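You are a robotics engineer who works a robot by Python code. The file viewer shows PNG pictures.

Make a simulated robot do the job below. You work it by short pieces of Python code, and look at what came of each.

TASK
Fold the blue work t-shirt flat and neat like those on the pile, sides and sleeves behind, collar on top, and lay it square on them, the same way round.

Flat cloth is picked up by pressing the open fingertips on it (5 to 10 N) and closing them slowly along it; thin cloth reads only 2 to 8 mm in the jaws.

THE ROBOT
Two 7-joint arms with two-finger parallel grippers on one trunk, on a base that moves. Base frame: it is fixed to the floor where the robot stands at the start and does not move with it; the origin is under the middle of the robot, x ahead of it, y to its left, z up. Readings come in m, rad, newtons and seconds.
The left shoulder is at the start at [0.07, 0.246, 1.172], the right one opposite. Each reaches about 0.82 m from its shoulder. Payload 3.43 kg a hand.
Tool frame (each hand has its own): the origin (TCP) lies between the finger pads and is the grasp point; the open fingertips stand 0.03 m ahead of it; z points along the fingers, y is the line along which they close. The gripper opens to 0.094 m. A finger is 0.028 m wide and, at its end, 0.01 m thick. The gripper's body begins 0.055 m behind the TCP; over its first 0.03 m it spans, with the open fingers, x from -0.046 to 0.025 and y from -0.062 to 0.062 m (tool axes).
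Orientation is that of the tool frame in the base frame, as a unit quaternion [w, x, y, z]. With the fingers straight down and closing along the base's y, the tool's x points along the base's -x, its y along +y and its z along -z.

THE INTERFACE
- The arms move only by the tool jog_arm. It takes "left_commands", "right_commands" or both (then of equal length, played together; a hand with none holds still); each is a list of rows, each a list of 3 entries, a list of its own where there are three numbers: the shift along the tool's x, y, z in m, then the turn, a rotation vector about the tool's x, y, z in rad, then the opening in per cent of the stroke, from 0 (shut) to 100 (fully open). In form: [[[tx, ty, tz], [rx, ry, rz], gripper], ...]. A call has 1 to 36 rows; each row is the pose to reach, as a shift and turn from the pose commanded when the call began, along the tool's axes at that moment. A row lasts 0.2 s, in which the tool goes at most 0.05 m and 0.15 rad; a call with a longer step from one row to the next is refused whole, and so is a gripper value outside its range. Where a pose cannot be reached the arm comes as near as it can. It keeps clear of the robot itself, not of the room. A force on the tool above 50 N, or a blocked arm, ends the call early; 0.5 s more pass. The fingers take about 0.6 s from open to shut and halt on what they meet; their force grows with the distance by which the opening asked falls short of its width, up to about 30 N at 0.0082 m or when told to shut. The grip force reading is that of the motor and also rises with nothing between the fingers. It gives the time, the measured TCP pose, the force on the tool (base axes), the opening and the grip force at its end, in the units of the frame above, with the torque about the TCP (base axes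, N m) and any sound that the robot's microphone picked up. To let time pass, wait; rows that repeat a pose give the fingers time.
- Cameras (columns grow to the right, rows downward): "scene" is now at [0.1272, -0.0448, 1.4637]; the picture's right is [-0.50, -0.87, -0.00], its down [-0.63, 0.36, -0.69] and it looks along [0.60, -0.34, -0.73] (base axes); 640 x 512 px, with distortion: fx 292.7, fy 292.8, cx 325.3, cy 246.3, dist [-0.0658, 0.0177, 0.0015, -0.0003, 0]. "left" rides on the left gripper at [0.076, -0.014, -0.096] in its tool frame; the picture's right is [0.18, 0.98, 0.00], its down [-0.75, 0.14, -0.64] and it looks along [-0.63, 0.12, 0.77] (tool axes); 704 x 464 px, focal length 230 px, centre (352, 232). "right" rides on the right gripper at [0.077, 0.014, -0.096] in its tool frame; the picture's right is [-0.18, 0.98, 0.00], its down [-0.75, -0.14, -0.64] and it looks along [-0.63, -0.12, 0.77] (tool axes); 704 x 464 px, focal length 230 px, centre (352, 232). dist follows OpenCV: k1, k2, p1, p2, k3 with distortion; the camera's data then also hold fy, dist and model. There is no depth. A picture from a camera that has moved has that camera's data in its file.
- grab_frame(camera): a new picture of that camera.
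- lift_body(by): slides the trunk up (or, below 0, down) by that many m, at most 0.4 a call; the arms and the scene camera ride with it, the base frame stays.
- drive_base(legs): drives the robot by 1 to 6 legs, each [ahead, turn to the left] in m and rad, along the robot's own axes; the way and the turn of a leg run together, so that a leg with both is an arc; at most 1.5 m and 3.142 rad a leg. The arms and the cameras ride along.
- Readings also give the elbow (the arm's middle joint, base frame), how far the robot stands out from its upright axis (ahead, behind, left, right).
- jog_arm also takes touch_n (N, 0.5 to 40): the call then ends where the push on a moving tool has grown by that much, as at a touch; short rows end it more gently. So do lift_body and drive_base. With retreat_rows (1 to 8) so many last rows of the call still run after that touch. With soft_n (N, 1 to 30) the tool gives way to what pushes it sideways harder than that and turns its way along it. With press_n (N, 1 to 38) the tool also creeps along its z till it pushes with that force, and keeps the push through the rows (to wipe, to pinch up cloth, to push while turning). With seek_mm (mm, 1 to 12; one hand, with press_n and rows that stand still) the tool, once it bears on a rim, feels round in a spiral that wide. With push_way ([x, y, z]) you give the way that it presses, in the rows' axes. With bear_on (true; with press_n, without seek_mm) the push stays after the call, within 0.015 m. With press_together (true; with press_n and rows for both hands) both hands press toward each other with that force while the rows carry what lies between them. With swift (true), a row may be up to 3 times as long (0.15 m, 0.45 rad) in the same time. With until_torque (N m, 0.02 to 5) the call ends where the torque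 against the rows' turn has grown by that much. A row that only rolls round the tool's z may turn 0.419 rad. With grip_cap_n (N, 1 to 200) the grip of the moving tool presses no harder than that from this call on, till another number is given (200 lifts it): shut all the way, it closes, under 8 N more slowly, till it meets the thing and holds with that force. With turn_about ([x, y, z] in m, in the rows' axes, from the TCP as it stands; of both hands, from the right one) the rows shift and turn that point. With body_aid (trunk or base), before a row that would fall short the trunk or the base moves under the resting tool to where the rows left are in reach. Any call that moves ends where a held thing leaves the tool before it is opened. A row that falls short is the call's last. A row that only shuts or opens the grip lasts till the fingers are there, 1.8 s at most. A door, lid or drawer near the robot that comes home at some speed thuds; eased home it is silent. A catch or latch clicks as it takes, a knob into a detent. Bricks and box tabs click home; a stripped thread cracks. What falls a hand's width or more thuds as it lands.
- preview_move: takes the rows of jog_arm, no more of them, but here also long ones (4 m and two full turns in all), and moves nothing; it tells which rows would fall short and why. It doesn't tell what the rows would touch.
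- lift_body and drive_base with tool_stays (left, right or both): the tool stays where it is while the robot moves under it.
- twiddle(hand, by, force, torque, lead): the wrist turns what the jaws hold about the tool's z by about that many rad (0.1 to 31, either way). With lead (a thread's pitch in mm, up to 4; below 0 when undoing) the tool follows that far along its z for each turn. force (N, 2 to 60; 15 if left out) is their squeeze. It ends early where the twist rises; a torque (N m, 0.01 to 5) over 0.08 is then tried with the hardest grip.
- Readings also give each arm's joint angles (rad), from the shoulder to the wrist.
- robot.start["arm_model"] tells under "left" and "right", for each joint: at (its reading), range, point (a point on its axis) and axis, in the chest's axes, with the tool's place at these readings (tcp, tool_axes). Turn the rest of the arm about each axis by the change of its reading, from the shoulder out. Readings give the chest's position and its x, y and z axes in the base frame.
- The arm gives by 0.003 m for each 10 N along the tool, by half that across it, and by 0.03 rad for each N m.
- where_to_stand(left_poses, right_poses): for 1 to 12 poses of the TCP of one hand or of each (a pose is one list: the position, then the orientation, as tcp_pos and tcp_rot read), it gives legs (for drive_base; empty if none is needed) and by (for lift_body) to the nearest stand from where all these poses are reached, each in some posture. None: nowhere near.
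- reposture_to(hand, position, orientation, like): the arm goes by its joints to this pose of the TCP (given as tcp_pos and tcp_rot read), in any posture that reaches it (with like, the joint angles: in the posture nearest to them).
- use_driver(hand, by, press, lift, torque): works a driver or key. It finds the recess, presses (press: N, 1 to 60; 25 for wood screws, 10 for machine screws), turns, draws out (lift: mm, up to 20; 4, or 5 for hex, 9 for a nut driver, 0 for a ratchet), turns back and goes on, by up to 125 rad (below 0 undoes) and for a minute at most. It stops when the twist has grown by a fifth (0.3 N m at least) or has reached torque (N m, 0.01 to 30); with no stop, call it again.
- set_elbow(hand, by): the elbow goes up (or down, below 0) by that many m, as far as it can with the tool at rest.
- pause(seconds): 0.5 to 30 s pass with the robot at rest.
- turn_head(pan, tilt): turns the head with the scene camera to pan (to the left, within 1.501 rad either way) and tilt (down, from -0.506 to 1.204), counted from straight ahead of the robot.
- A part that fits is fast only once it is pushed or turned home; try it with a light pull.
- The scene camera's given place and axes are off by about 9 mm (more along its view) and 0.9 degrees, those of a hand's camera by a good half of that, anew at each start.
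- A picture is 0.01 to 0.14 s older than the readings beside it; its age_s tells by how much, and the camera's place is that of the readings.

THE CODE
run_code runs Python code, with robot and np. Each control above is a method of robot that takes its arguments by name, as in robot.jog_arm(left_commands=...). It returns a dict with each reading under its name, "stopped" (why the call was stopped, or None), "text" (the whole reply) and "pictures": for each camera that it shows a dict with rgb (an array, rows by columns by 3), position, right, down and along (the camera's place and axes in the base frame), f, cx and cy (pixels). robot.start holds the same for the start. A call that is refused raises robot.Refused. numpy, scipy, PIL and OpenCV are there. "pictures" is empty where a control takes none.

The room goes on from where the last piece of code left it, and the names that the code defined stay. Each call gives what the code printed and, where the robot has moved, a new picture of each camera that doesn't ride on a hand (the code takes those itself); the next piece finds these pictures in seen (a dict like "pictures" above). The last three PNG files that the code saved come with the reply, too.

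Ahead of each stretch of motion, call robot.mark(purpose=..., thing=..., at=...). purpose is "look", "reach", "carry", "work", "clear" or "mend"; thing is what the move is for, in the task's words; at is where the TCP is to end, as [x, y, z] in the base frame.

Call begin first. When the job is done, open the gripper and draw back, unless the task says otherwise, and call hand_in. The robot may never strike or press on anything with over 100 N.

Request:
begin()

```text
The code runs in /workdir/runs/start0.
t: 0.0
left_tcp_pos: [0.5535, 0.0685, 1.1422]
left_tcp_rot: [0.001, -0.001, 1.0, 0.0]
left_contact_force: [0.0, 0.0, 0.0]
left_torque: [0.0, 0.0, 0.0]
left_width: 0.094
left_grip_force: 0.1
left_joint angles: [2.545, -0.091, 0.426, 1.264, 0.281, -1.545, 0.906]
left_elbow: [0.254, 0.208, 1.394]
right_tcp_pos: [0.4109, -0.2729, 1.0411]
right_tcp_rot: [0.0, 0.001, 1.0, 0.0]
right_contact_force: [0.0, 0.0, 0.0]
right_torque: [0.0, 0.0, 0.0]
right_width: 0.094
right_grip_force: 0.0
right_joint angles: [2.66, 1.059, 0.557, 2.168, -0.71, -1.597, 1.285]
right_elbow: [0.164, -0.491, 1.298]
trunk travel left (down, up): [-0.752, 0.088]
robot x, y, heading: [-0.0009, -0.0003, -0.003]
stands out: [0.61, 0.27, 0.31, 0.57]
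chest position: [0.0002, -0.0002, 1.1717]
chest axes: [[1.0, 0.0, -0.0002], [0.0, 1.0, 0.0002], [0.0002, -0.0002, 1.0]]
head pan, tilt: [-0.524, 0.813]
at 0 s; pictures: scene
```

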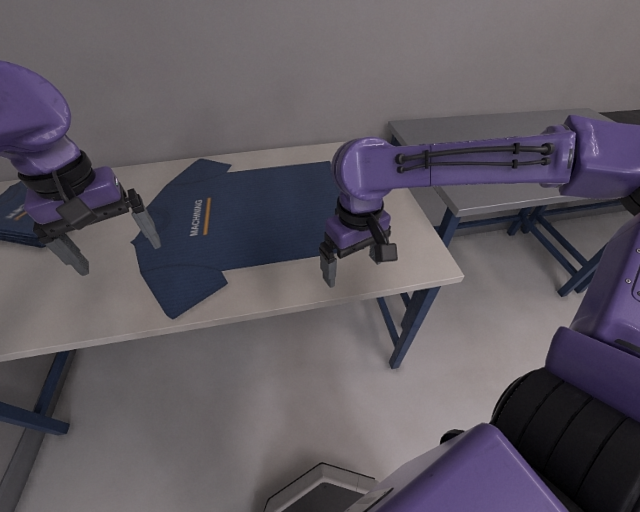

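```python
from PIL import Image
import cv2, json
print(robot.start.keys())
for k,v in robot.start.items():
    if k not in('pictures','text'): print(k, v)
P={}
for c in ['scene','left','right']:
    r=robot.grab_frame(camera=c)
    p=r['pictures'][c]; P[c]=p
    print(c,{k:v for k,v in p.items() if k!='rgb'})
    im=Image.fromarray(p['rgb']); im.resize((im.width*2,im.height*2),Image.LANCZOS).save(f'{c}.png')
```

```text
dict_keys(['stopped', 'text', 't', 'left_tcp_pos', 'left_tcp_rot', 'left_contact_force', 'left_torque', 'left_width', 'left_grip_force', 'left_joint angles', 'left_elbow', 'right_tcp_pos', 'right_tcp_rot', 'right_contact_force', 'right_torque', 'right_width', 'right_grip_force', 'right_joint angles', 'right_elbow', 'trunk travel left (down, up)', 'robot x, y, heading', 'stands out', 'chest position', 'chest axes', 'head pan, tilt', 'pictures', 'arm_model'])
stopped None
t 0.0
left_tcp_pos [0.5535, 0.0685, 1.1422]
left_tcp_rot [0.001, -0.001, 1.0, 0.0]
left_contact_force [0.0, 0.0, 0.0]
left_torque [0.0, 0.0, 0.0]
left_width 0.094
left_grip_force 0.1
left_joint angles [2.545, -0.091, 0.426, 1.264, 0.281, -1.545, 0.906]
left_elbow [0.254, 0.208, 1.394]
right_tcp_pos [0.4109, -0.2729, 1.0411]
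right_tcp_rot [0.0, 0.001, 1.0, 0.0]
right_contact_force [0.0, 0.0, 0.0]
right_torque [0.0, 0.0, 0.0]
right_width 0.094
right_grip_force 0.0
right_joint angles [2.66, 1.059, 0.557, 2.168, -0.71, -1.597, 1.285]
right_elbow [0.164, -0.491, 1.298]
trunk travel left (down, up) [-0.752, 0.088]
robot x, y, heading [-0.0009, -0.0003, -0.003]
stands out [0.61, 0.27, 0.31, 0.57]
chest position [0.0002, -0.0002, 1.1717]
chest axes [[1.0, 0.0, -0.0002], [0.0, 1.0, 0.0002], [0.0002, -0.0002, 1.0]]
head pan, tilt [-0.524, 0.813]
arm_model {'left': {'at': [2.54452, -0.09023, 0.42586, 1.26414, 0.2817, -1.54427, 0.90513], 'range': [[-1.15192, 2.96706], [-0.40143, 2.56563], [-2.56563, 2.56563], [0.03491, 2.51327], [-2.86234, 2.86234], [-2.86234, 2.86234], [-3.00197, 3.00197]], 'point': [[0.0698, 0.1773, 0.0], [0.0698, 0.2465, 0.0], [0.1184, 0.2387, 0.0716], [0.2536, 0.2083, 0.2224], [0.3557, 0.1645, 0.2218], [0.5529, 0.0691, 0.1608], [0.553, 0.069, 0.1058]], 'axis': [[0.0, -1.0, 0.0002], [-0.8271, 0.0001, 0.5621], [-0.5598, 0.09, -0.8238], [0.3878, 0.9069, -0.1645], [-0.8671, 0.4195, 0.2686], [-0.681, -0.5353, 0.4996], [-0.0013, 0.0006, 1.0]], 'slides': [False, False, False, False, False, False, False], 'tcp': [0.5532, 0.069, -0.0292], 'tool_axes': [[-1.0, -0.0013, -0.0013], [-0.0013, 1.0, -0.0007], [0.0013, -0.0006, -1.0]]}, 'right': {'at': [2.65918, 1.05994, 0.55763, 2.167, -0.70965, -1.59628, 1.28369], 'range': [[-1.15192, 2.96706], [-0.40143, 2.56563], [-2.56563, 2.56563], [0.03491, 2.51327], [-2.86234, 2.86234], [-2.86234, 2.86234], [-3.00197, 3.00197]], 'point': [[0.0698, -0.1768, 0.0001], [0.0698, -0.246, 0.0001], [0.0895, -0.3218, 0.0378], [0.1641, -0.4909, 0.1261], [0.2577, -0.4327, 0.1123], [0.4105, -0.2726, 0.0598], [0.4105, -0.2726, 0.0048]], 'axis': [[0.0, -1.0, 0.0002], [0.8859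, -0.0001, -0.4638], [0.2268, -0.8722, 0.4334], [-0.1255, 0.4151, 0.9011], [0.6718, 0.7039, -0.2307], [0.8304, -0.2459, -0.5001], [0.0002, 0.0003, -1.0]], 'slides': [False, False, False, False, False, False, False], 'tcp': [0.4105, -0.2725, -0.1302], 'tool_axes': [[-1.0, 0.001, -0.0002], [0.001, 1.0, 0.0003], [0.0002, 0.0003, -1.0]]}}
scene {'position': array([ 0.1272, -0.0448,  1.4637]), 'right': array([-5.003e-01, -8.659e-01, -1.000e-04]), 'down': array([-0.6289,  0.3634, -0.6873]), 'along': array([ 0.5951, -0.3438, -0.7264]), 'f': 292.7, 'cx': 325.3, 'cy': 246.3, 'fy': 292.8, 'dist': array([-0.0658,  0.0177,  0.0015, -0.0003,  0.    ]), 'model': 'radial', 'age_s': 0.046}
left {'position': array([0.4775, 0.0536, 1.2386]), 'right': array([-0.1855,  0.9827, -0.0015]), 'down': array([0.7521, 0.143 , 0.6434]), 'along': array([ 0.6324,  0.1182, -0.7655]), 'f': 230.0, 'cx': 352.0, 'cy': 232.0, 'age_s': 0.021}
right {'position': array([ 0.3337, -0.2593,  1.1375]), 'right': array([0.1849, 0.9827, 0.    ]), 'down': array([ 0.7526, -0.1417,  0.643 ]), 'along': array([ 0.6319, -0.1189, -0.7659]), 'f': 230.0, 'cx': 352.0, 'cy': 232.0, 'age_s': 0.031}
at 0 s; pictures: scene.png, left.png, right.png
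```

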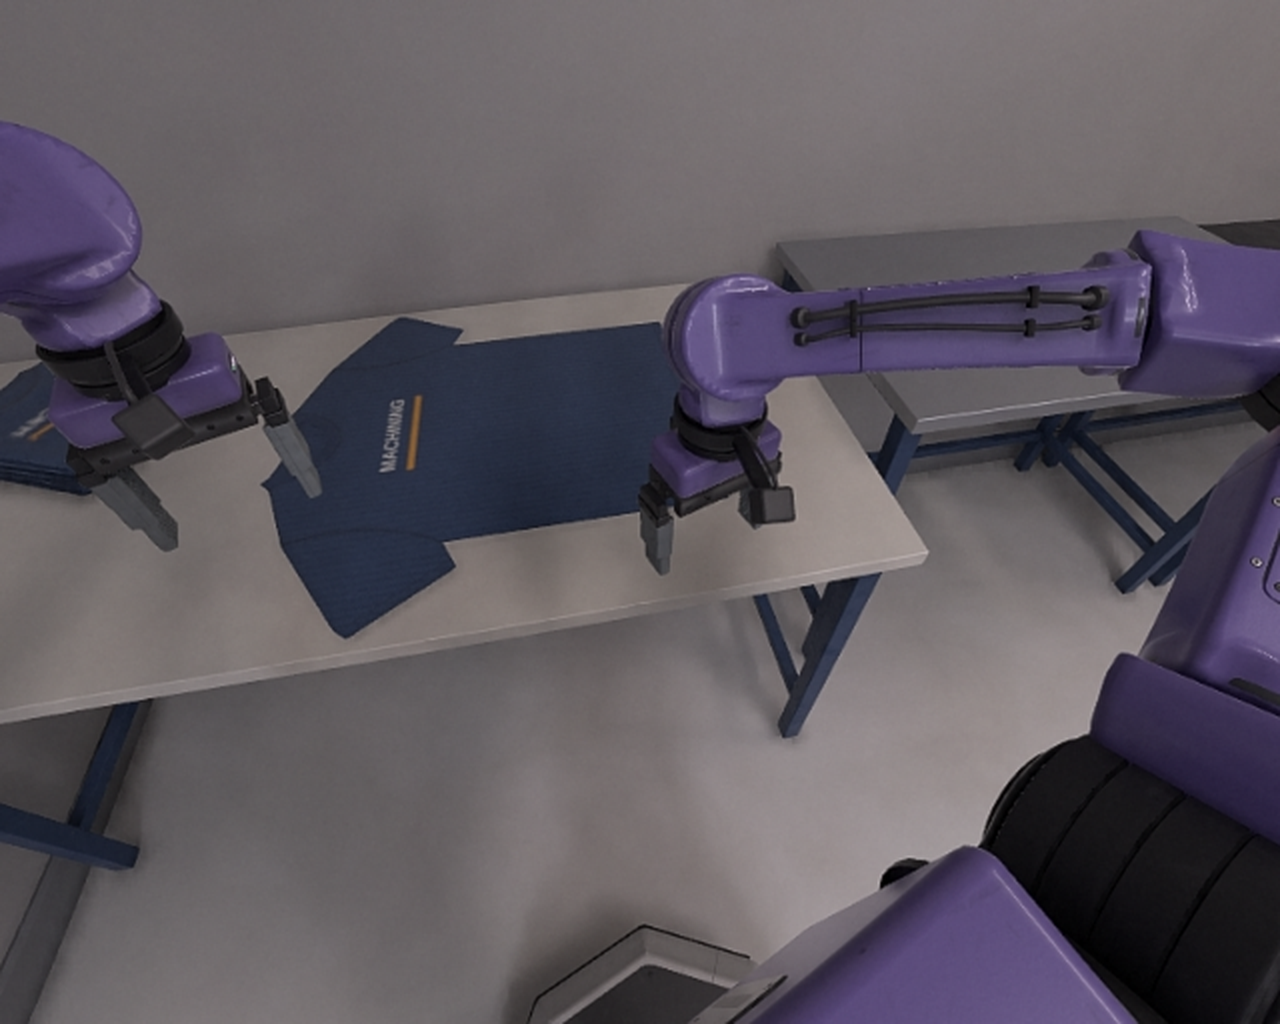

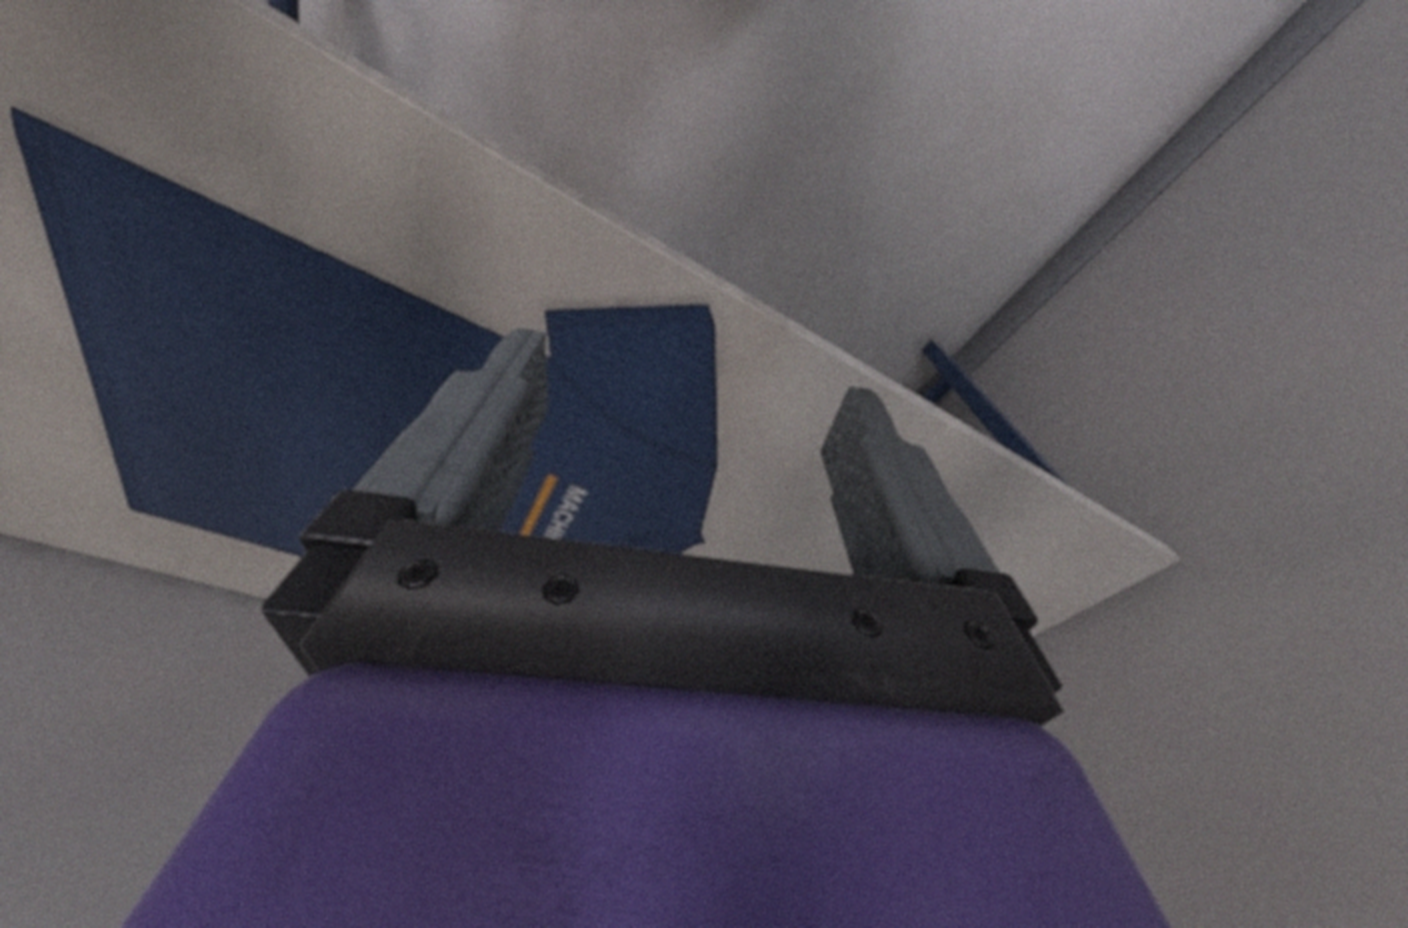

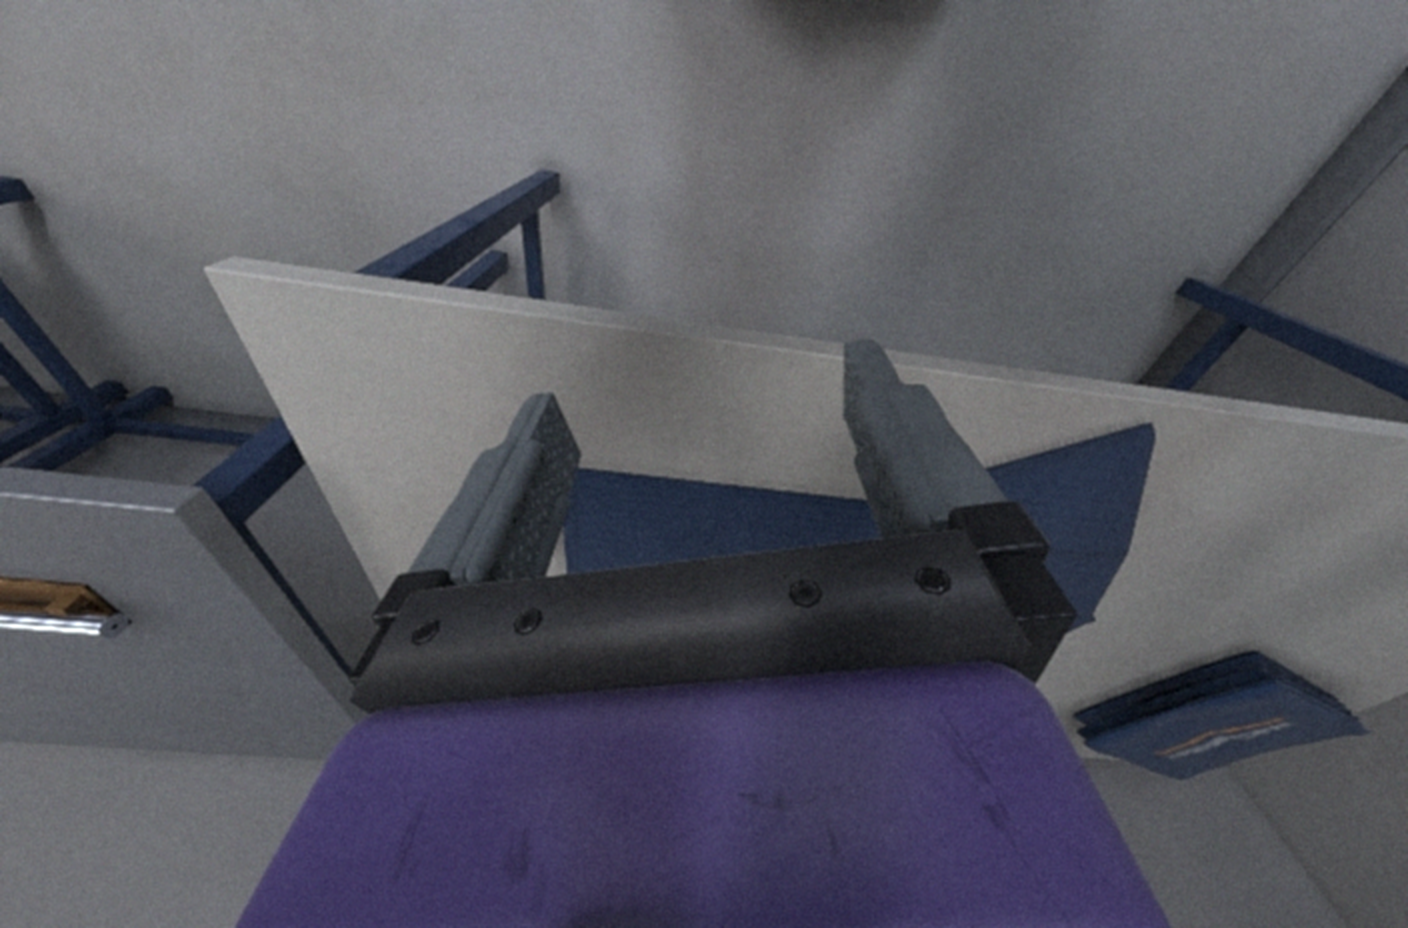

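```python
def ray(p,u,v):
    if 'dist' in p and p['dist'] is not None:
        K=np.array([[p['f'],0,p['cx']],[0,p.get('fy',p['f']),p['cy']],[0,0,1.]])
        x,y=cv2.undistortPointsIter(np.array([[[u,v]]],float),K,np.array(p['dist'],float),None,None,(3,50,1e-9))[0,0]
    else:
        x=(u-p['cx'])/p['f']; y=(v-p['cy'])/p['f']
    d=np.array(p['right'])*x+np.array(p['down'])*y+np.array(p['along'])
    return np.array(p['position'],float),d/np.linalg.norm(d)
def tri(obs):
    A=np.zeros((3,3));b=np.zeros(3);R=[]
    for p,u,v in obs:
        o,d=ray(p,u,v);M=np.eye(3)-np.outer(d,d);A+=M;b+=M@o;R.append((o,M))
    x=np.linalg.solve(A,b)
    return x.round(4),[round(float(np.linalg.norm(M@(x-o))),4) for o,M in R]
def onz(p,u,v,z):
    o,d=ray(p,u,v);return o+d*(z-o[2])/d[2]
def proj(p,X):
    X=np.asarray(X,float)-np.array(p['position'])
    x=X@np.array(p['right']);y=X@np.array(p['down']);z=X@np.array(p['along'])
    x=x/z;y=y/z
    if 'dist' in p and p['dist'] is not None:
        k1,k2,p1,p2,k3=p['dist'];r2=x*x+y*y;f=1+k1*r2+k2*r2*r2+k3*r2**3
        x,y=x*f+2*p1*x*y+p2*(r2+2*x*x),y*f+p1*(r2+2*y*y)+2*p2*x*y
    return np.stack([p['f']*x+p['cx'],p.get('fy',p['f'])*y+p['cy']],-1)
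h=lambda a:(a-0.5)/2
print(tri([(P['scene'],h(346),h(638)),(P['left'],h(709),h(306)),(P['right'],h(1153),h(424))]))
print(tri([(P['scene'],h(927),h(552)),(P['right'],h(205),h(269))]))
print(tri([(P['scene'],h(455),h(566)),(P['left'],h(546),h(311))]))
print(tri([(P['scene'],h(262),h(485)),(P['left'],h(704),h(541)),(P['right'],h(1095),h(620))]))
print(tri([(P['scene'],h(660),h(323)),(P['left'],h(131),h(508))]))
P0=dict(P)
robot.mark(purpose="look",thing="pile of folded t-shirts",at=[0.5535,0.0685,1.1422])
r=robot.turn_head(pan=0.1,tilt=0.75)
print(r['text'])
```

```text
(array([0.6448, 0.0977, 0.7969]), [0.0114, 0.009, 0.003])
(array([ 0.3757, -0.6615,  0.7741]), [0.0063, 0.0063])
(array([ 0.6558, -0.0521,  0.8407]), [0.0037, 0.0037])
(array([0.9937, 0.1629, 0.796 ]), [0.0177, 0.0145, 0.005])
(array([ 1.0333, -0.5912,  0.8339]), [0.0106, 0.0106])
t: 1.4
left_tcp_pos: [0.5535, 0.0686, 1.1422]
left_tcp_rot: [0.001, -0.001, 1.0, 0.0]
left_contact_force: [-0.2, -0.1, 0.1]
left_torque: [0.02, -0.03, 0.0]
left_width: 0.094
left_grip_force: 0.0
left_joint angles: [2.545, -0.091, 0.426, 1.264, 0.281, -1.545, 0.906]
left_elbow: [0.254, 0.208, 1.394]
right_tcp_pos: [0.4109, -0.2729, 1.0412]
right_tcp_rot: [0.0, 0.001, 1.0, 0.0]
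right_contact_force: [0.1, 0.0, -0.1]
right_torque: [0.0, 0.02, 0.0]
right_width: 0.094
right_grip_force: 0.0
right_joint angles: [2.66, 1.059, 0.557, 2.168, -0.71, -1.597, 1.285]
right_elbow: [0.164, -0.491, 1.298]
trunk travel left (down, up): [-0.752, 0.088]
robot x, y, heading: [-0.0009, -0.0003, -0.003]
stands out: [0.61, 0.27, 0.31, 0.57]
chest position: [0.0002, -0.0002, 1.1717]
chest axes: [[1.0, 0.0, -0.0002], [0.0, 1.0, 0.0001], [0.0002, -0.0001, 1.0]]
head pan, tilt: [0.098, 0.75]
at 1 s; pictures: scene
```

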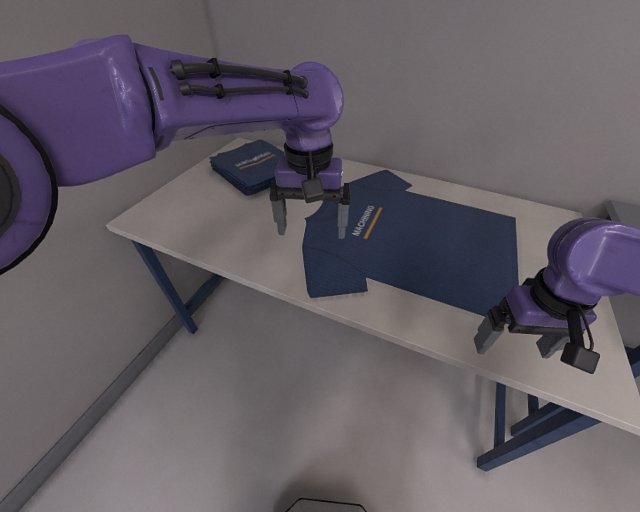

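```python
def grab(c,n=1):
    acc=None
    for i in range(n):
        p=robot.grab_frame(camera=c)['pictures'][c]
        acc=p['rgb'].astype(float) if acc is None else acc+p['rgb']
    p=dict(p);p['rgb']=(acc/n).round().astype(np.uint8);return p
def crop(p,u0,v0,u1,v1,s,name,gain=1.0,gamma=1.0):
    a=p['rgb'][v0:v1,u0:u1].astype(float)/255
    a=np.clip((a*gain)**gamma,0,1)*255
    Image.fromarray(a.astype(np.uint8)).resize(((u1-u0)*s,(v1-v0)*s),Image.BICUBIC).save(name)
S1=grab('scene',6)
print({k:v for k,v in S1.items() if k!='rgb'})
crop(S1,190,120,320,220,9,'a.png',1.8,0.8)
crop(S1,280,150,540,330,5,'b.png',1.6,0.8)
```

```text
{'position': array([0.142 , 0.0088, 1.4694]), 'right': array([ 9.810e-02, -9.952e-01, -2.000e-04]), 'down': array([-0.6785, -0.0667, -0.7316]), 'along': array([ 0.728 ,  0.0718, -0.6818]), 'f': 292.7, 'cx': 325.3, 'cy': 246.3, 'fy': 292.8, 'dist': array([-0.0658,  0.0177,  0.0015, -0.0003,  0.    ]), 'model': 'radial', 'age_s': 0.034}
at 1 s; pictures: a.png, b.png
```

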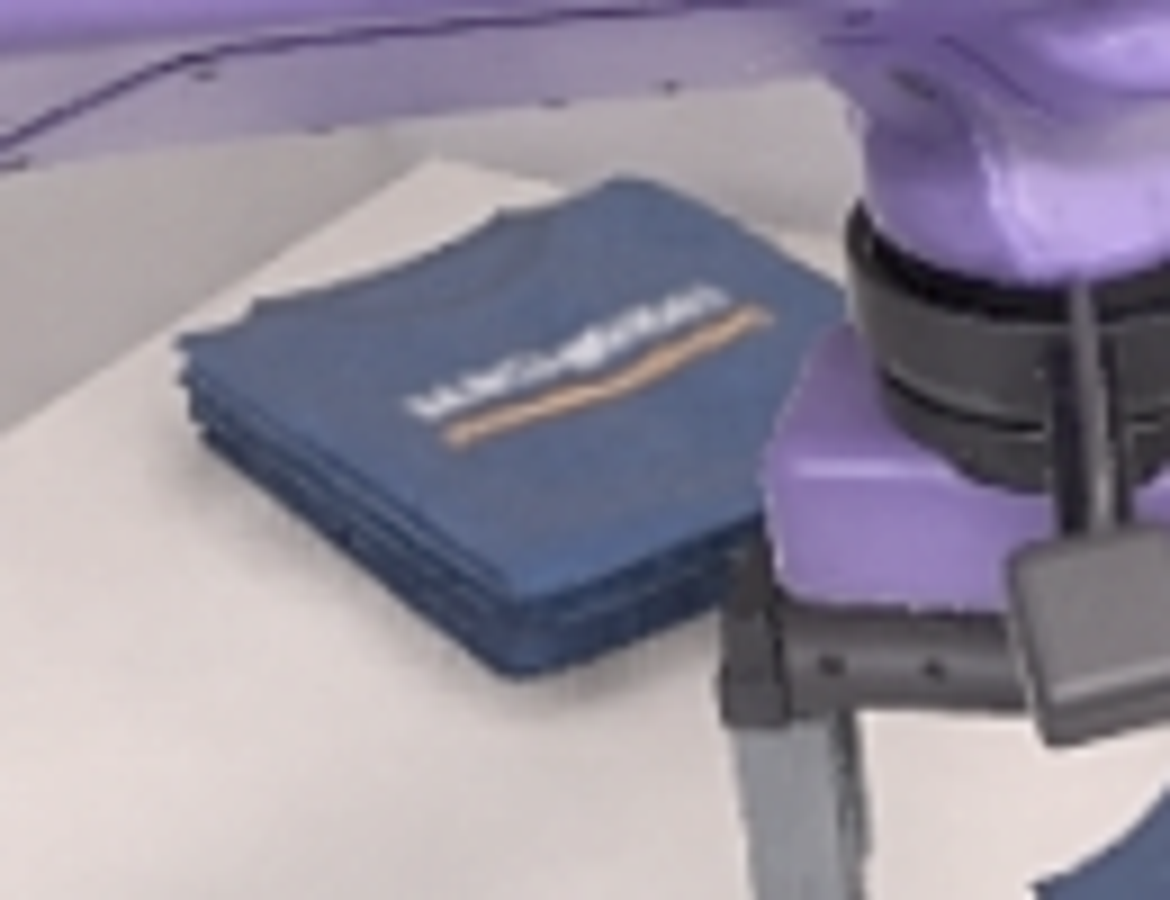

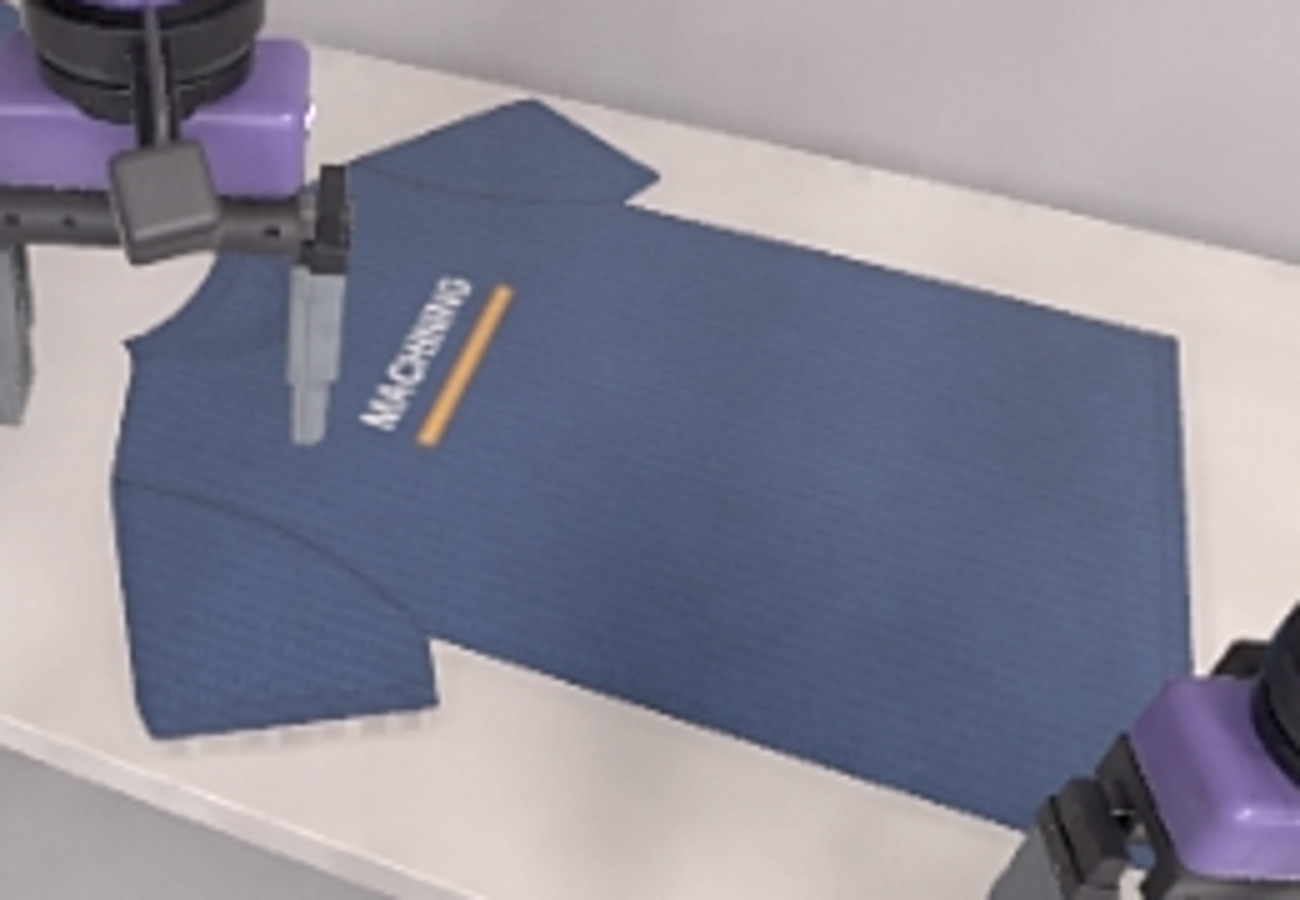

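```python
def ortho(p,z,x0,x1,y0,y1,res=0.002,name=None,gain=1.6,gamma=0.8,grid=0.1,frame=None):
    # picture up = +x, left = +y ; frame=(origin,yaw) optional
    xs=np.arange(x1,x0,-res);ys=np.arange(y1,y0,-res)
    X,Y=np.meshgrid(xs,ys,indexing='ij')
    if frame is not None:
        (ox,oy),a=frame;X,Y=ox+np.cos(a)*X-np.sin(a)*Y,oy+np.sin(a)*X+np.cos(a)*Y
    W=np.stack([X,Y,np.full_like(X,z)],-1)
    uv=proj(p,W).astype(np.float32)
    dep=(W-np.array(p['position']))@np.array(p['along'])
    lat=np.linalg.norm(W-np.array(p['position']),axis=-1)
    uv[dep<0.4*lat]=-100
    im=cv2.remap(p['rgb'],uv[...,0],uv[...,1],cv2.INTER_CUBIC)
    im=(np.clip((im/255.*gain),0,1)**gamma*255).astype(np.uint8)
    if grid:
        ov=im.copy()
        for x in np.arange(np.ceil(x0/grid)*grid,x1,grid):
            r=int(round((x1-x)/res));cv2.line(ov,(0,r),(im.shape[1],r),(255,255,0),1);cv2.putText(im,f'{x:.2f}',(2,r-2),0,0.45,(255,0,0),1);cv2.putText(ov,f'{x:.2f}',(2,r-2),0,0.45,(255,0,0),1)
        for y in np.arange(np.ceil(y0/grid)*grid,y1,grid):
            c=int(round((y1-y)/res));cv2.line(ov,(c,0),(c,im.shape[0]),(255,255,0),1);cv2.putText(im,f'{y:.2f}',(c+2,12),0,0.45,(255,0,0),1);cv2.putText(ov,f'{y:.2f}',(c+2,12),0,0.45,(255,0,0),1)
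        im=cv2.addWeighted(im,0.7,ov,0.3,0)
    if name: Image.fromarray(im).save(name)
    return im
ortho(S1,0.8,0.2,1.8,-0.9,1.1,0.0016,'a.png');
ortho(P0['scene'],0.8,0.2,1.8,-0.9,1.1,0.0016,'b.png');
```

```text
at 1 s; pictures: a.png, b.png
```

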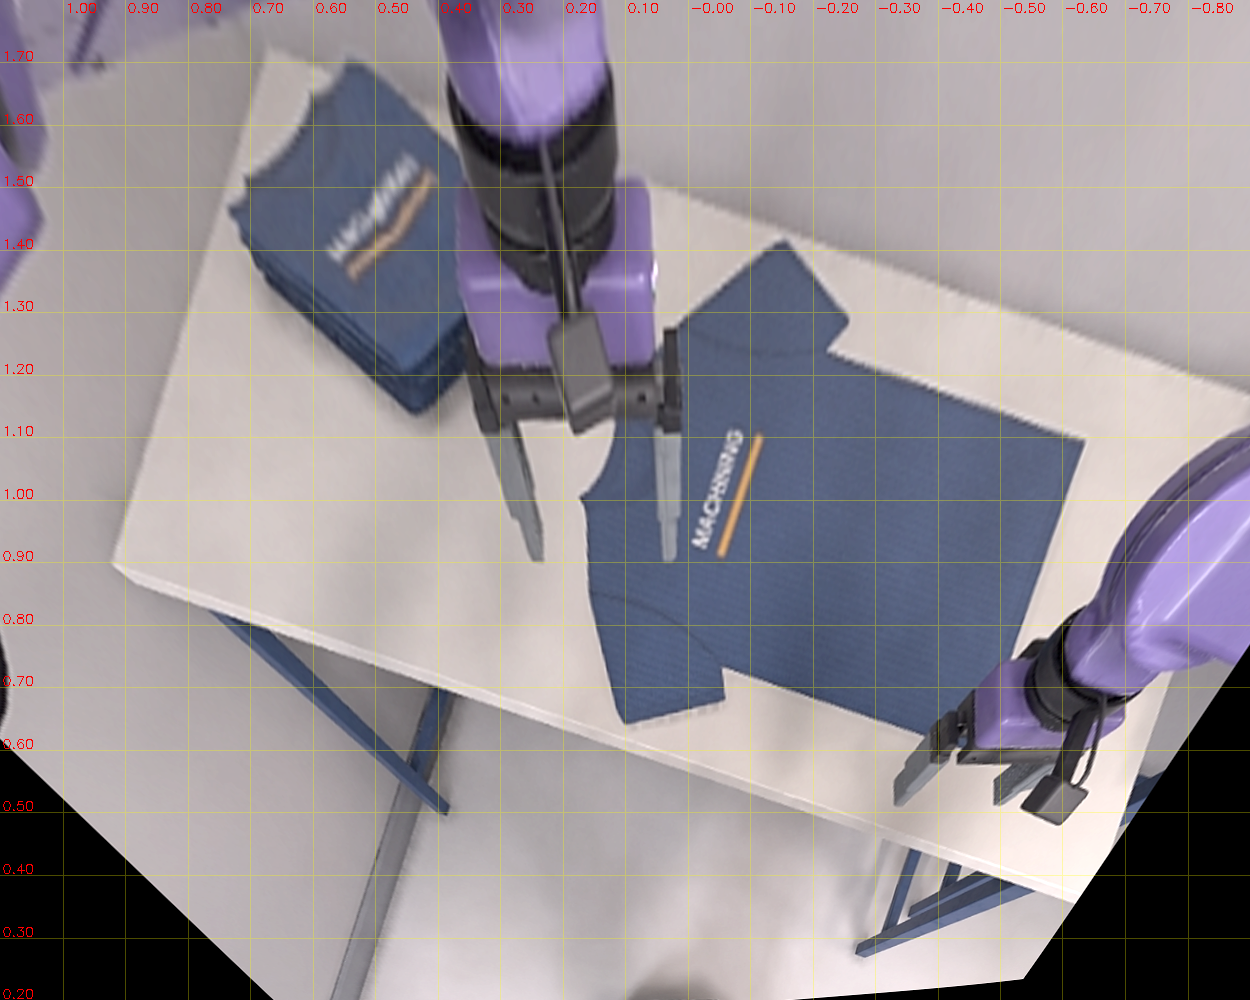

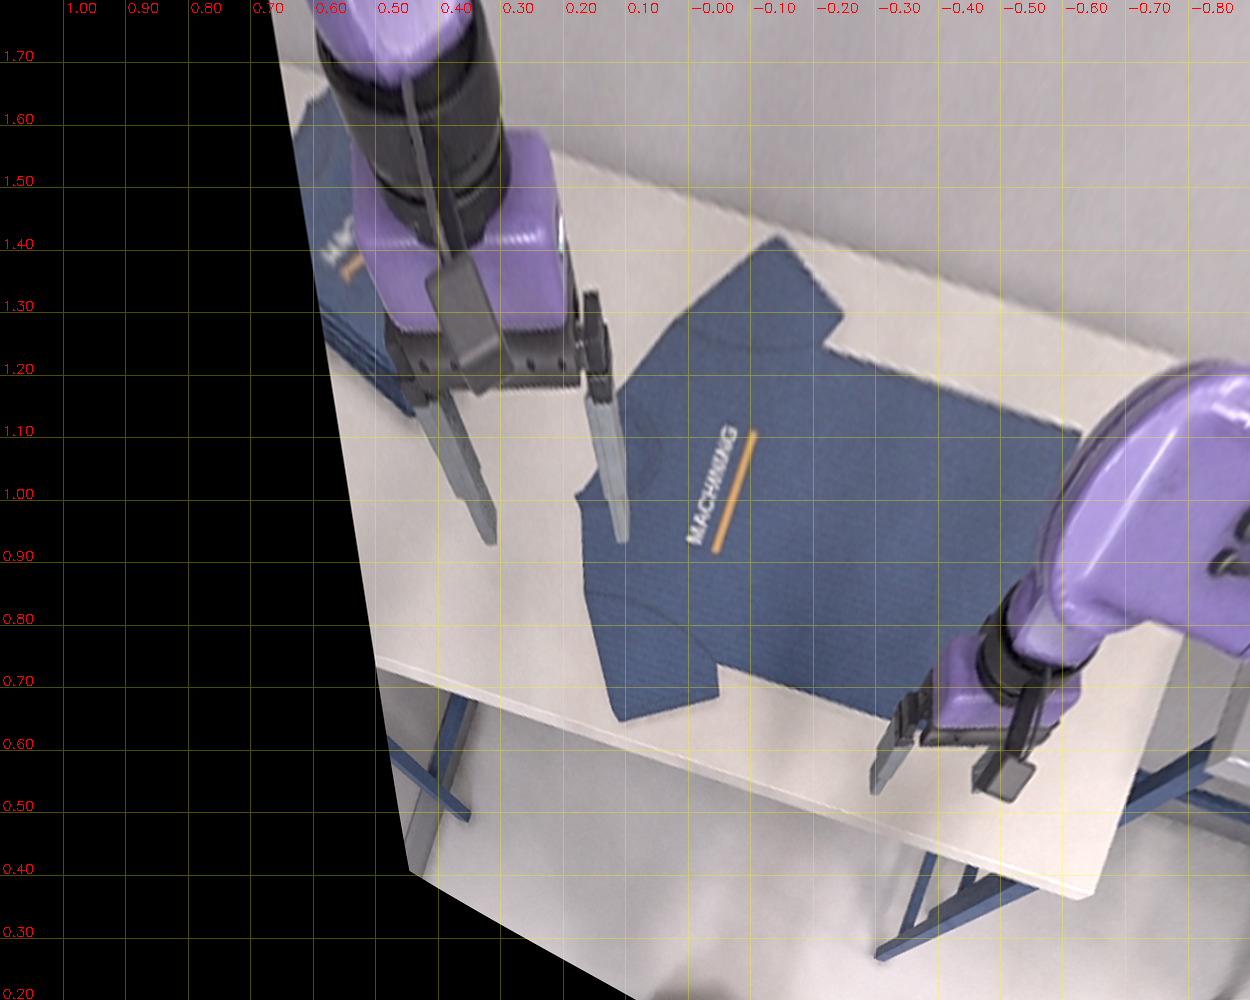

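```python
from scipy.spatial.transform import Rotation as Rot
def q2R(q): return Rot.from_quat([q[1],q[2],q[3],q[0]]).as_matrix()
def R2q(R):
    x,y,z,w=Rot.from_matrix(R).as_quat();return [float(w),float(x),float(y),float(z)]
Rdown=np.diag([-1.,1,-1])
def Rz(a): return Rot.from_rotvec([0,0,a]).as_matrix()
def Ry(a): return Rot.from_rotvec([0,a,0]).as_matrix()
def Rx(a): return Rot.from_rotvec([a,0,0]).as_matrix()
ya=np.radians(-18.2)
for nm,(u,v) in dict(legL=(193,333),legR=(484,470),base1=(10,511),base2=(172,335),legR2=(514,436)).items():
    X=onz(S1,u,v,0);print(nm,X.round(3),(Rz(-ya)@X).round(3))
for nm,(u,v) in dict(cNL=(107,226),cFL=(238.5,137.5),hemF=(516,217.5),slN=(310.5,297.5),slF=(386.5,169.5)).items():
    X=onz(S1,u,v,0.8);print(nm,X.round(3),(Rz(-ya)@X).round(3))
for d in [0.3,0.45,0.55,0.65,0.75,0.85]:
  for tilt in [0,0.7]:
    pos=Rz(ya)@np.array([0.555+d,0.5,0.87])
    R=Rz(ya)@Ry(-tilt)@Rdown
    try:
        r=robot.where_to_stand(right_poses=[list(pos)+R2q(R)])
        print(d,tilt,r['text'][:400])
    except Exception as e: print(d,e)
```

```text
legL [0.922 0.839 0.   ] [0.614 1.085 0.   ]
legR [ 0.423 -0.626  0.   ] [ 0.597 -0.462  0.   ]
base1 [0.109 1.226 0.   ] [-0.279  1.199  0.   ]
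base2 [0.896 0.954 0.   ] [0.554 1.186 0.   ]
legR2 [ 0.561 -0.796  0.   ] [ 0.782 -0.581  0.   ]
cNL [0.889 0.908 0.8  ] [0.561 1.14  0.8  ]
cFL [1.719 0.664 0.8  ] [1.425 1.167 0.8  ]
hemF [ 1.093 -0.639  0.8  ] [ 1.238 -0.266  0.8  ]
slN [0.641 0.1   0.8  ] [0.578 0.295 0.8  ]
slF [ 1.415 -0.156  0.8  ] [1.393 0.293 0.8  ]
0.3 0 legs: [[0.0, 0.588], [0.5408, 0.0], [0.0, -0.588]]
by: 0.0
0.3 0.7 legs: [[0.0, 0.321], [0.4743, 0.0], [0.0, -0.321]]
by: 0.0
0.45 0 legs: [[0.0, 0.36], [0.6408, 0.0], [0.0, -0.36]]
by: 0.0
0.45 0.7 legs: [[0.0, 0.405], [0.5712, 0.0], [0.0, -0.405]]
by: 0.0
0.55 0 legs: [[0.0, 0.419], [0.7387, 0.0], [0.0, -0.419]]
by: 0.0
0.55 0.7 legs: [[0.0, 0.36], [0.6408, 0.0], [0.0, -0.36]]
by: 0.0
0.65 0 legs: [[0.0, 0.508], [0.7722, 0.0], [0.0, -0.246]]
by: -0.1
0.65 0.7 legs: [[0.0, 0.419], [0.7387, 0.0], [0.0, -0.419]]
by: 0.0
0.75 0 legs: None
by: None
0.75 0.7 legs: [[0.0, 0.508], [0.7722, 0.0], [0.0, -0.246]]
by: 0.0
0.85 0 legs: None
by: None
0.85 0.7 legs: [[0.0, 0.508], [0.7722, 0.0], [0.0, -0.246]]
by: -0.1
at 1 s; pictures: scene
```

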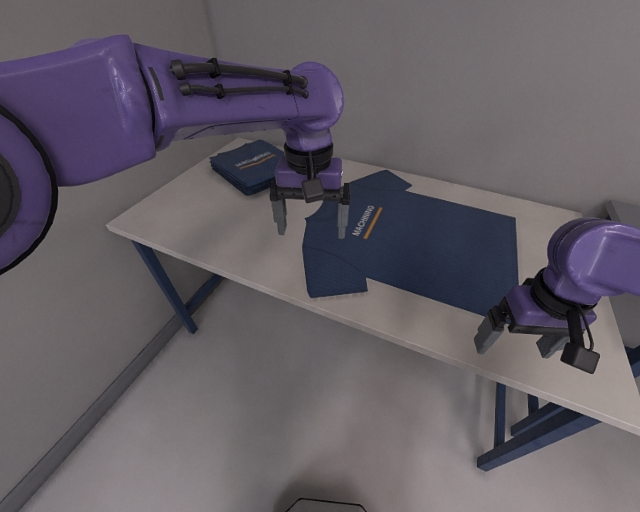

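```python
def stand_of(r):
    legs=r.get('legs')
    if legs is None: return None
    x,y,th=-0.0009,-0.0003,-0.003
    for a,t in legs:
        x+=a*np.cos(th+t/2);y+=a*np.sin(th+t/2);th+=t
    X=Rz(-ya)@np.array([x,y,0]);return X[:2].round(3),round(np.degrees(th-ya),1),r['by']
for yy in [-0.1,0.2,0.5,0.8]:
 for d in [0.55,0.6,0.65,0.7,0.75,0.8]:
    pos=Rz(ya)@np.array([0.555+d,yy,0.87])
    R=Rz(ya)@Rdown
    r=robot.where_to_stand(right_poses=[list(pos)+R2q(R)])
    print(yy,d,stand_of(r))
print(r.keys())
```

```text
-0.1 0.55 (array([ 0.474, -0.004]), np.float64(18.0), -0.1)
-0.1 0.6 (array([0.522, 0.091]), np.float64(18.0), 0.0)
-0.1 0.65 (array([ 0.474, -0.004]), np.float64(48.1), -0.1)
-0.1 0.7 (array([ 0.474, -0.004]), np.float64(48.1), -0.1)
-0.1 0.75 None
-0.1 0.8 None
0.2 0.55 (array([0.547, 0.256]), np.float64(18.0), 0.0)
0.2 0.6 (array([0.547, 0.256]), np.float64(18.0), 0.0)
0.2 0.65 (array([0.475, 0.233]), np.float64(48.0), -0.1)
0.2 0.7 (array([0.475, 0.233]), np.float64(48.0), -0.1)
0.2 0.75 None
0.2 0.8 None
0.5 0.55 (array([0.548, 0.494]), np.float64(18.0), 0.0)
0.5 0.6 (array([0.525, 0.565]), np.float64(33.0), 0.0)
0.5 0.65 (array([0.525, 0.565]), np.float64(33.0), -0.1)
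0.5 0.7 (array([0.525, 0.565]), np.float64(33.0), -0.1)
0.5 0.75 None
0.5 0.8 None
0.8 0.55 (array([0.55 , 0.731]), np.float64(18.0), -0.1)
0.8 0.6 (array([0.479, 0.708]), np.float64(48.0), 0.0)
0.8 0.65 (array([0.479, 0.708]), np.float64(48.0), -0.1)
0.8 0.7 (array([0.479, 0.708]), np.float64(48.0), -0.1)
0.8 0.75 None
0.8 0.8 None
dict_keys(['stopped', 'text', 'legs', 'by', 'pictures'])
at 1 s; pictures: scene
```

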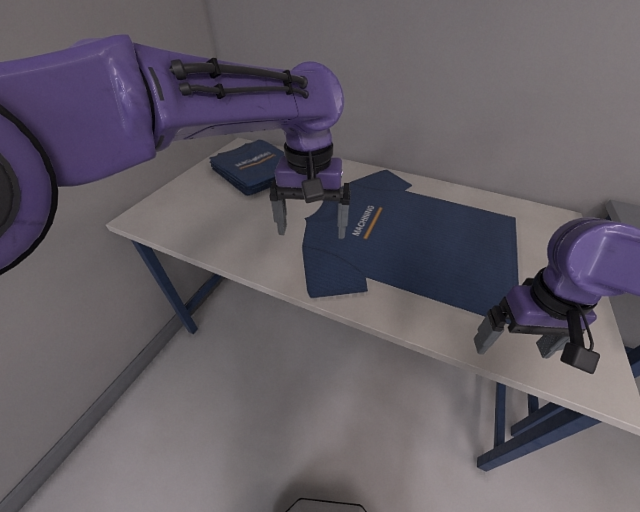

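```python
RT=Rz(ya)   # table frame -> base frame
def T2B(p): return RT@np.asarray(p,float)
def B2T(p): return RT.T@np.asarray(p,float)
robot.mark(purpose="reach",thing="blue work t-shirt",at=[0.93,-0.17,1.14])
r=robot.drive_base(legs=[[0.385,-0.314]])
print(r['text'])
robot.mark(purpose="look",thing="blue work t-shirt and pile",at=list(map(float,r['left_tcp_pos'])))
r=robot.turn_head(pan=0.15,tilt=0.95)
print(r['head pan, tilt'])
S2=grab('scene',6)
print({k:v for k,v in S2.items() if k!='rgb'})
crop(S2,0,0,640,512,2,'a.png',1.5,0.8)
```

```text
t: 4.2
left_tcp_pos: [0.9164, -0.1604, 1.1415]
left_tcp_rot: [0.0, 0.153, 0.988, 0.0]
left_contact_force: [-0.1, -0.1, -0.3]
left_torque: [0.01, -0.03, -0.01]
left_width: 0.094
left_grip_force: 0.0
left_joint angles: [2.545, -0.091, 0.426, 1.265, 0.281, -1.543, 0.906]
left_elbow: [0.673, 0.064, 1.394]
right_tcp_pos: [0.6768, -0.4422, 1.041]
right_tcp_rot: [-0.001, 0.154, 0.988, 0.001]
right_contact_force: [0.5, 0.0, -0.6]
right_torque: [-0.02, 0.07, 0.0]
right_width: 0.094
right_grip_force: 0.0
right_joint angles: [2.66, 1.059, 0.557, 2.168, -0.709, -1.597, 1.283]
right_elbow: [0.375, -0.575, 1.298]
trunk travel left (down, up): [-0.752, 0.088]
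robot x, y, heading: [0.3668, -0.0576, -0.311]
stands out: [0.61, 0.27, 0.31, 0.57]
chest position: [0.3686, -0.0577, 1.1716]
chest axes: [[0.9528, -0.3037, -0.0009], [0.3037, 0.9528, 0.0004], [0.0007, -0.0007, 1.0]]
head pan, tilt: [0.098, 0.75]
[0.15, 0.949]
{'position': array([ 0.4949, -0.0853,  1.4522]), 'right': array([-1.590e-01, -9.873e-01, -2.000e-04]), 'down': array([-0.8024,  0.1294, -0.5827]), 'along': array([ 0.5753, -0.0925, -0.8127]), 'f': 292.7, 'cx': 325.3, 'cy': 246.3, 'fy': 292.8, 'dist': array([-0.0658,  0.0177,  0.0015, -0.0003,  0.    ]), 'model': 'radial', 'age_s': 0.022}
at 5 s; pictures: scene, a.png
```

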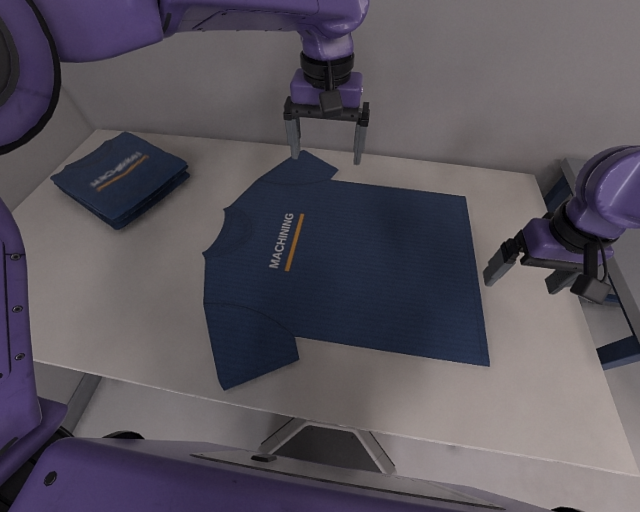

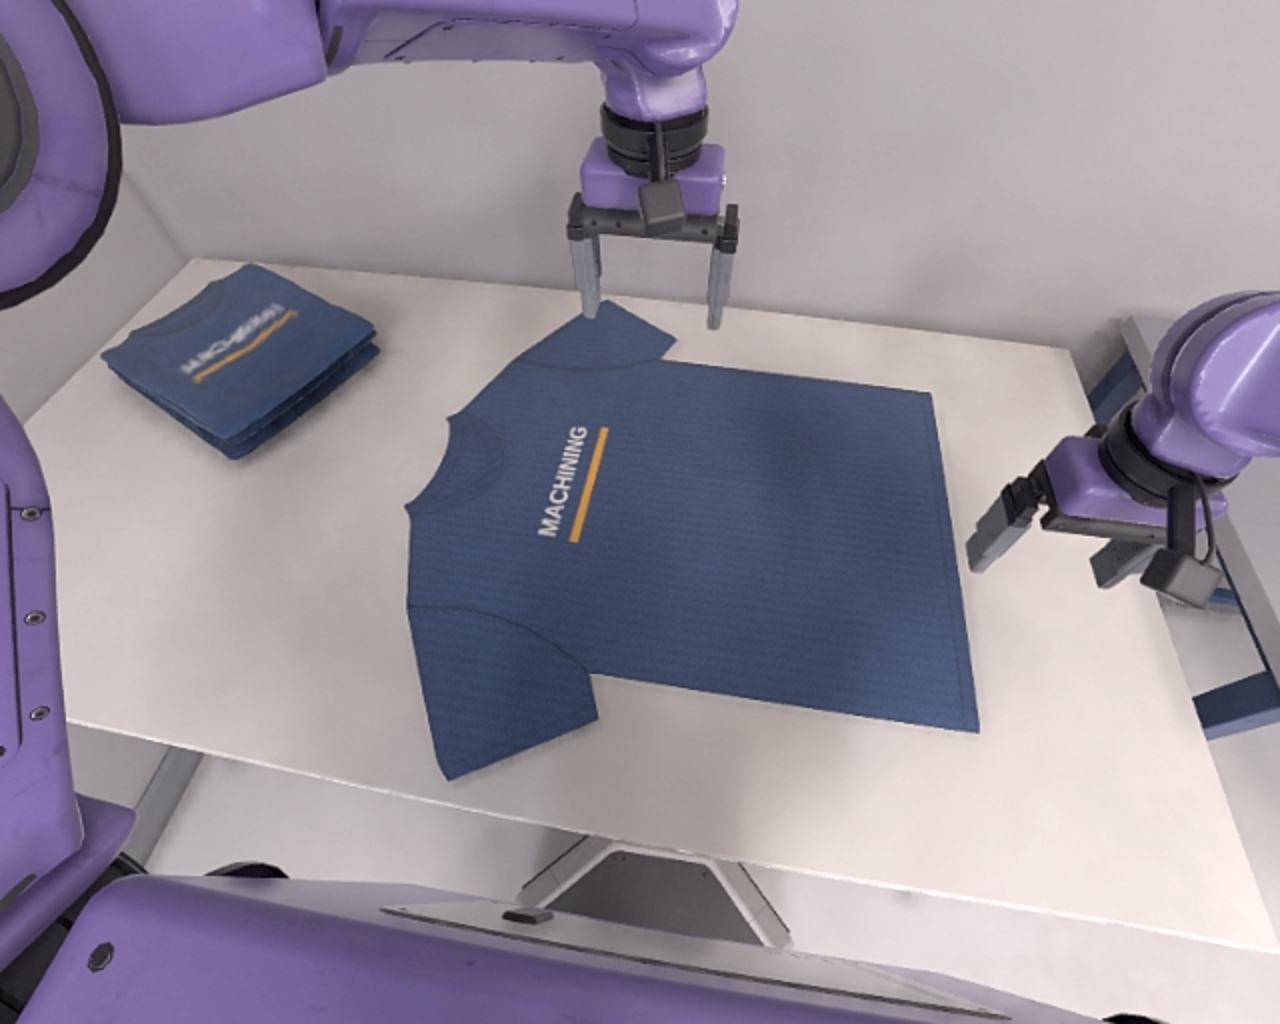

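```python
L2=grab('left',6);R2=grab('right',6)
crop(S2,40,120,200,240,8,'a.png',2.0,0.8)
crop(L2,0,0,704,464,2,'b.png',1.6,0.8)
crop(R2,0,0,704,464,2,'c.png',1.6,0.8)
```

```text
at 5 s; pictures: a.png, b.png, c.png
```

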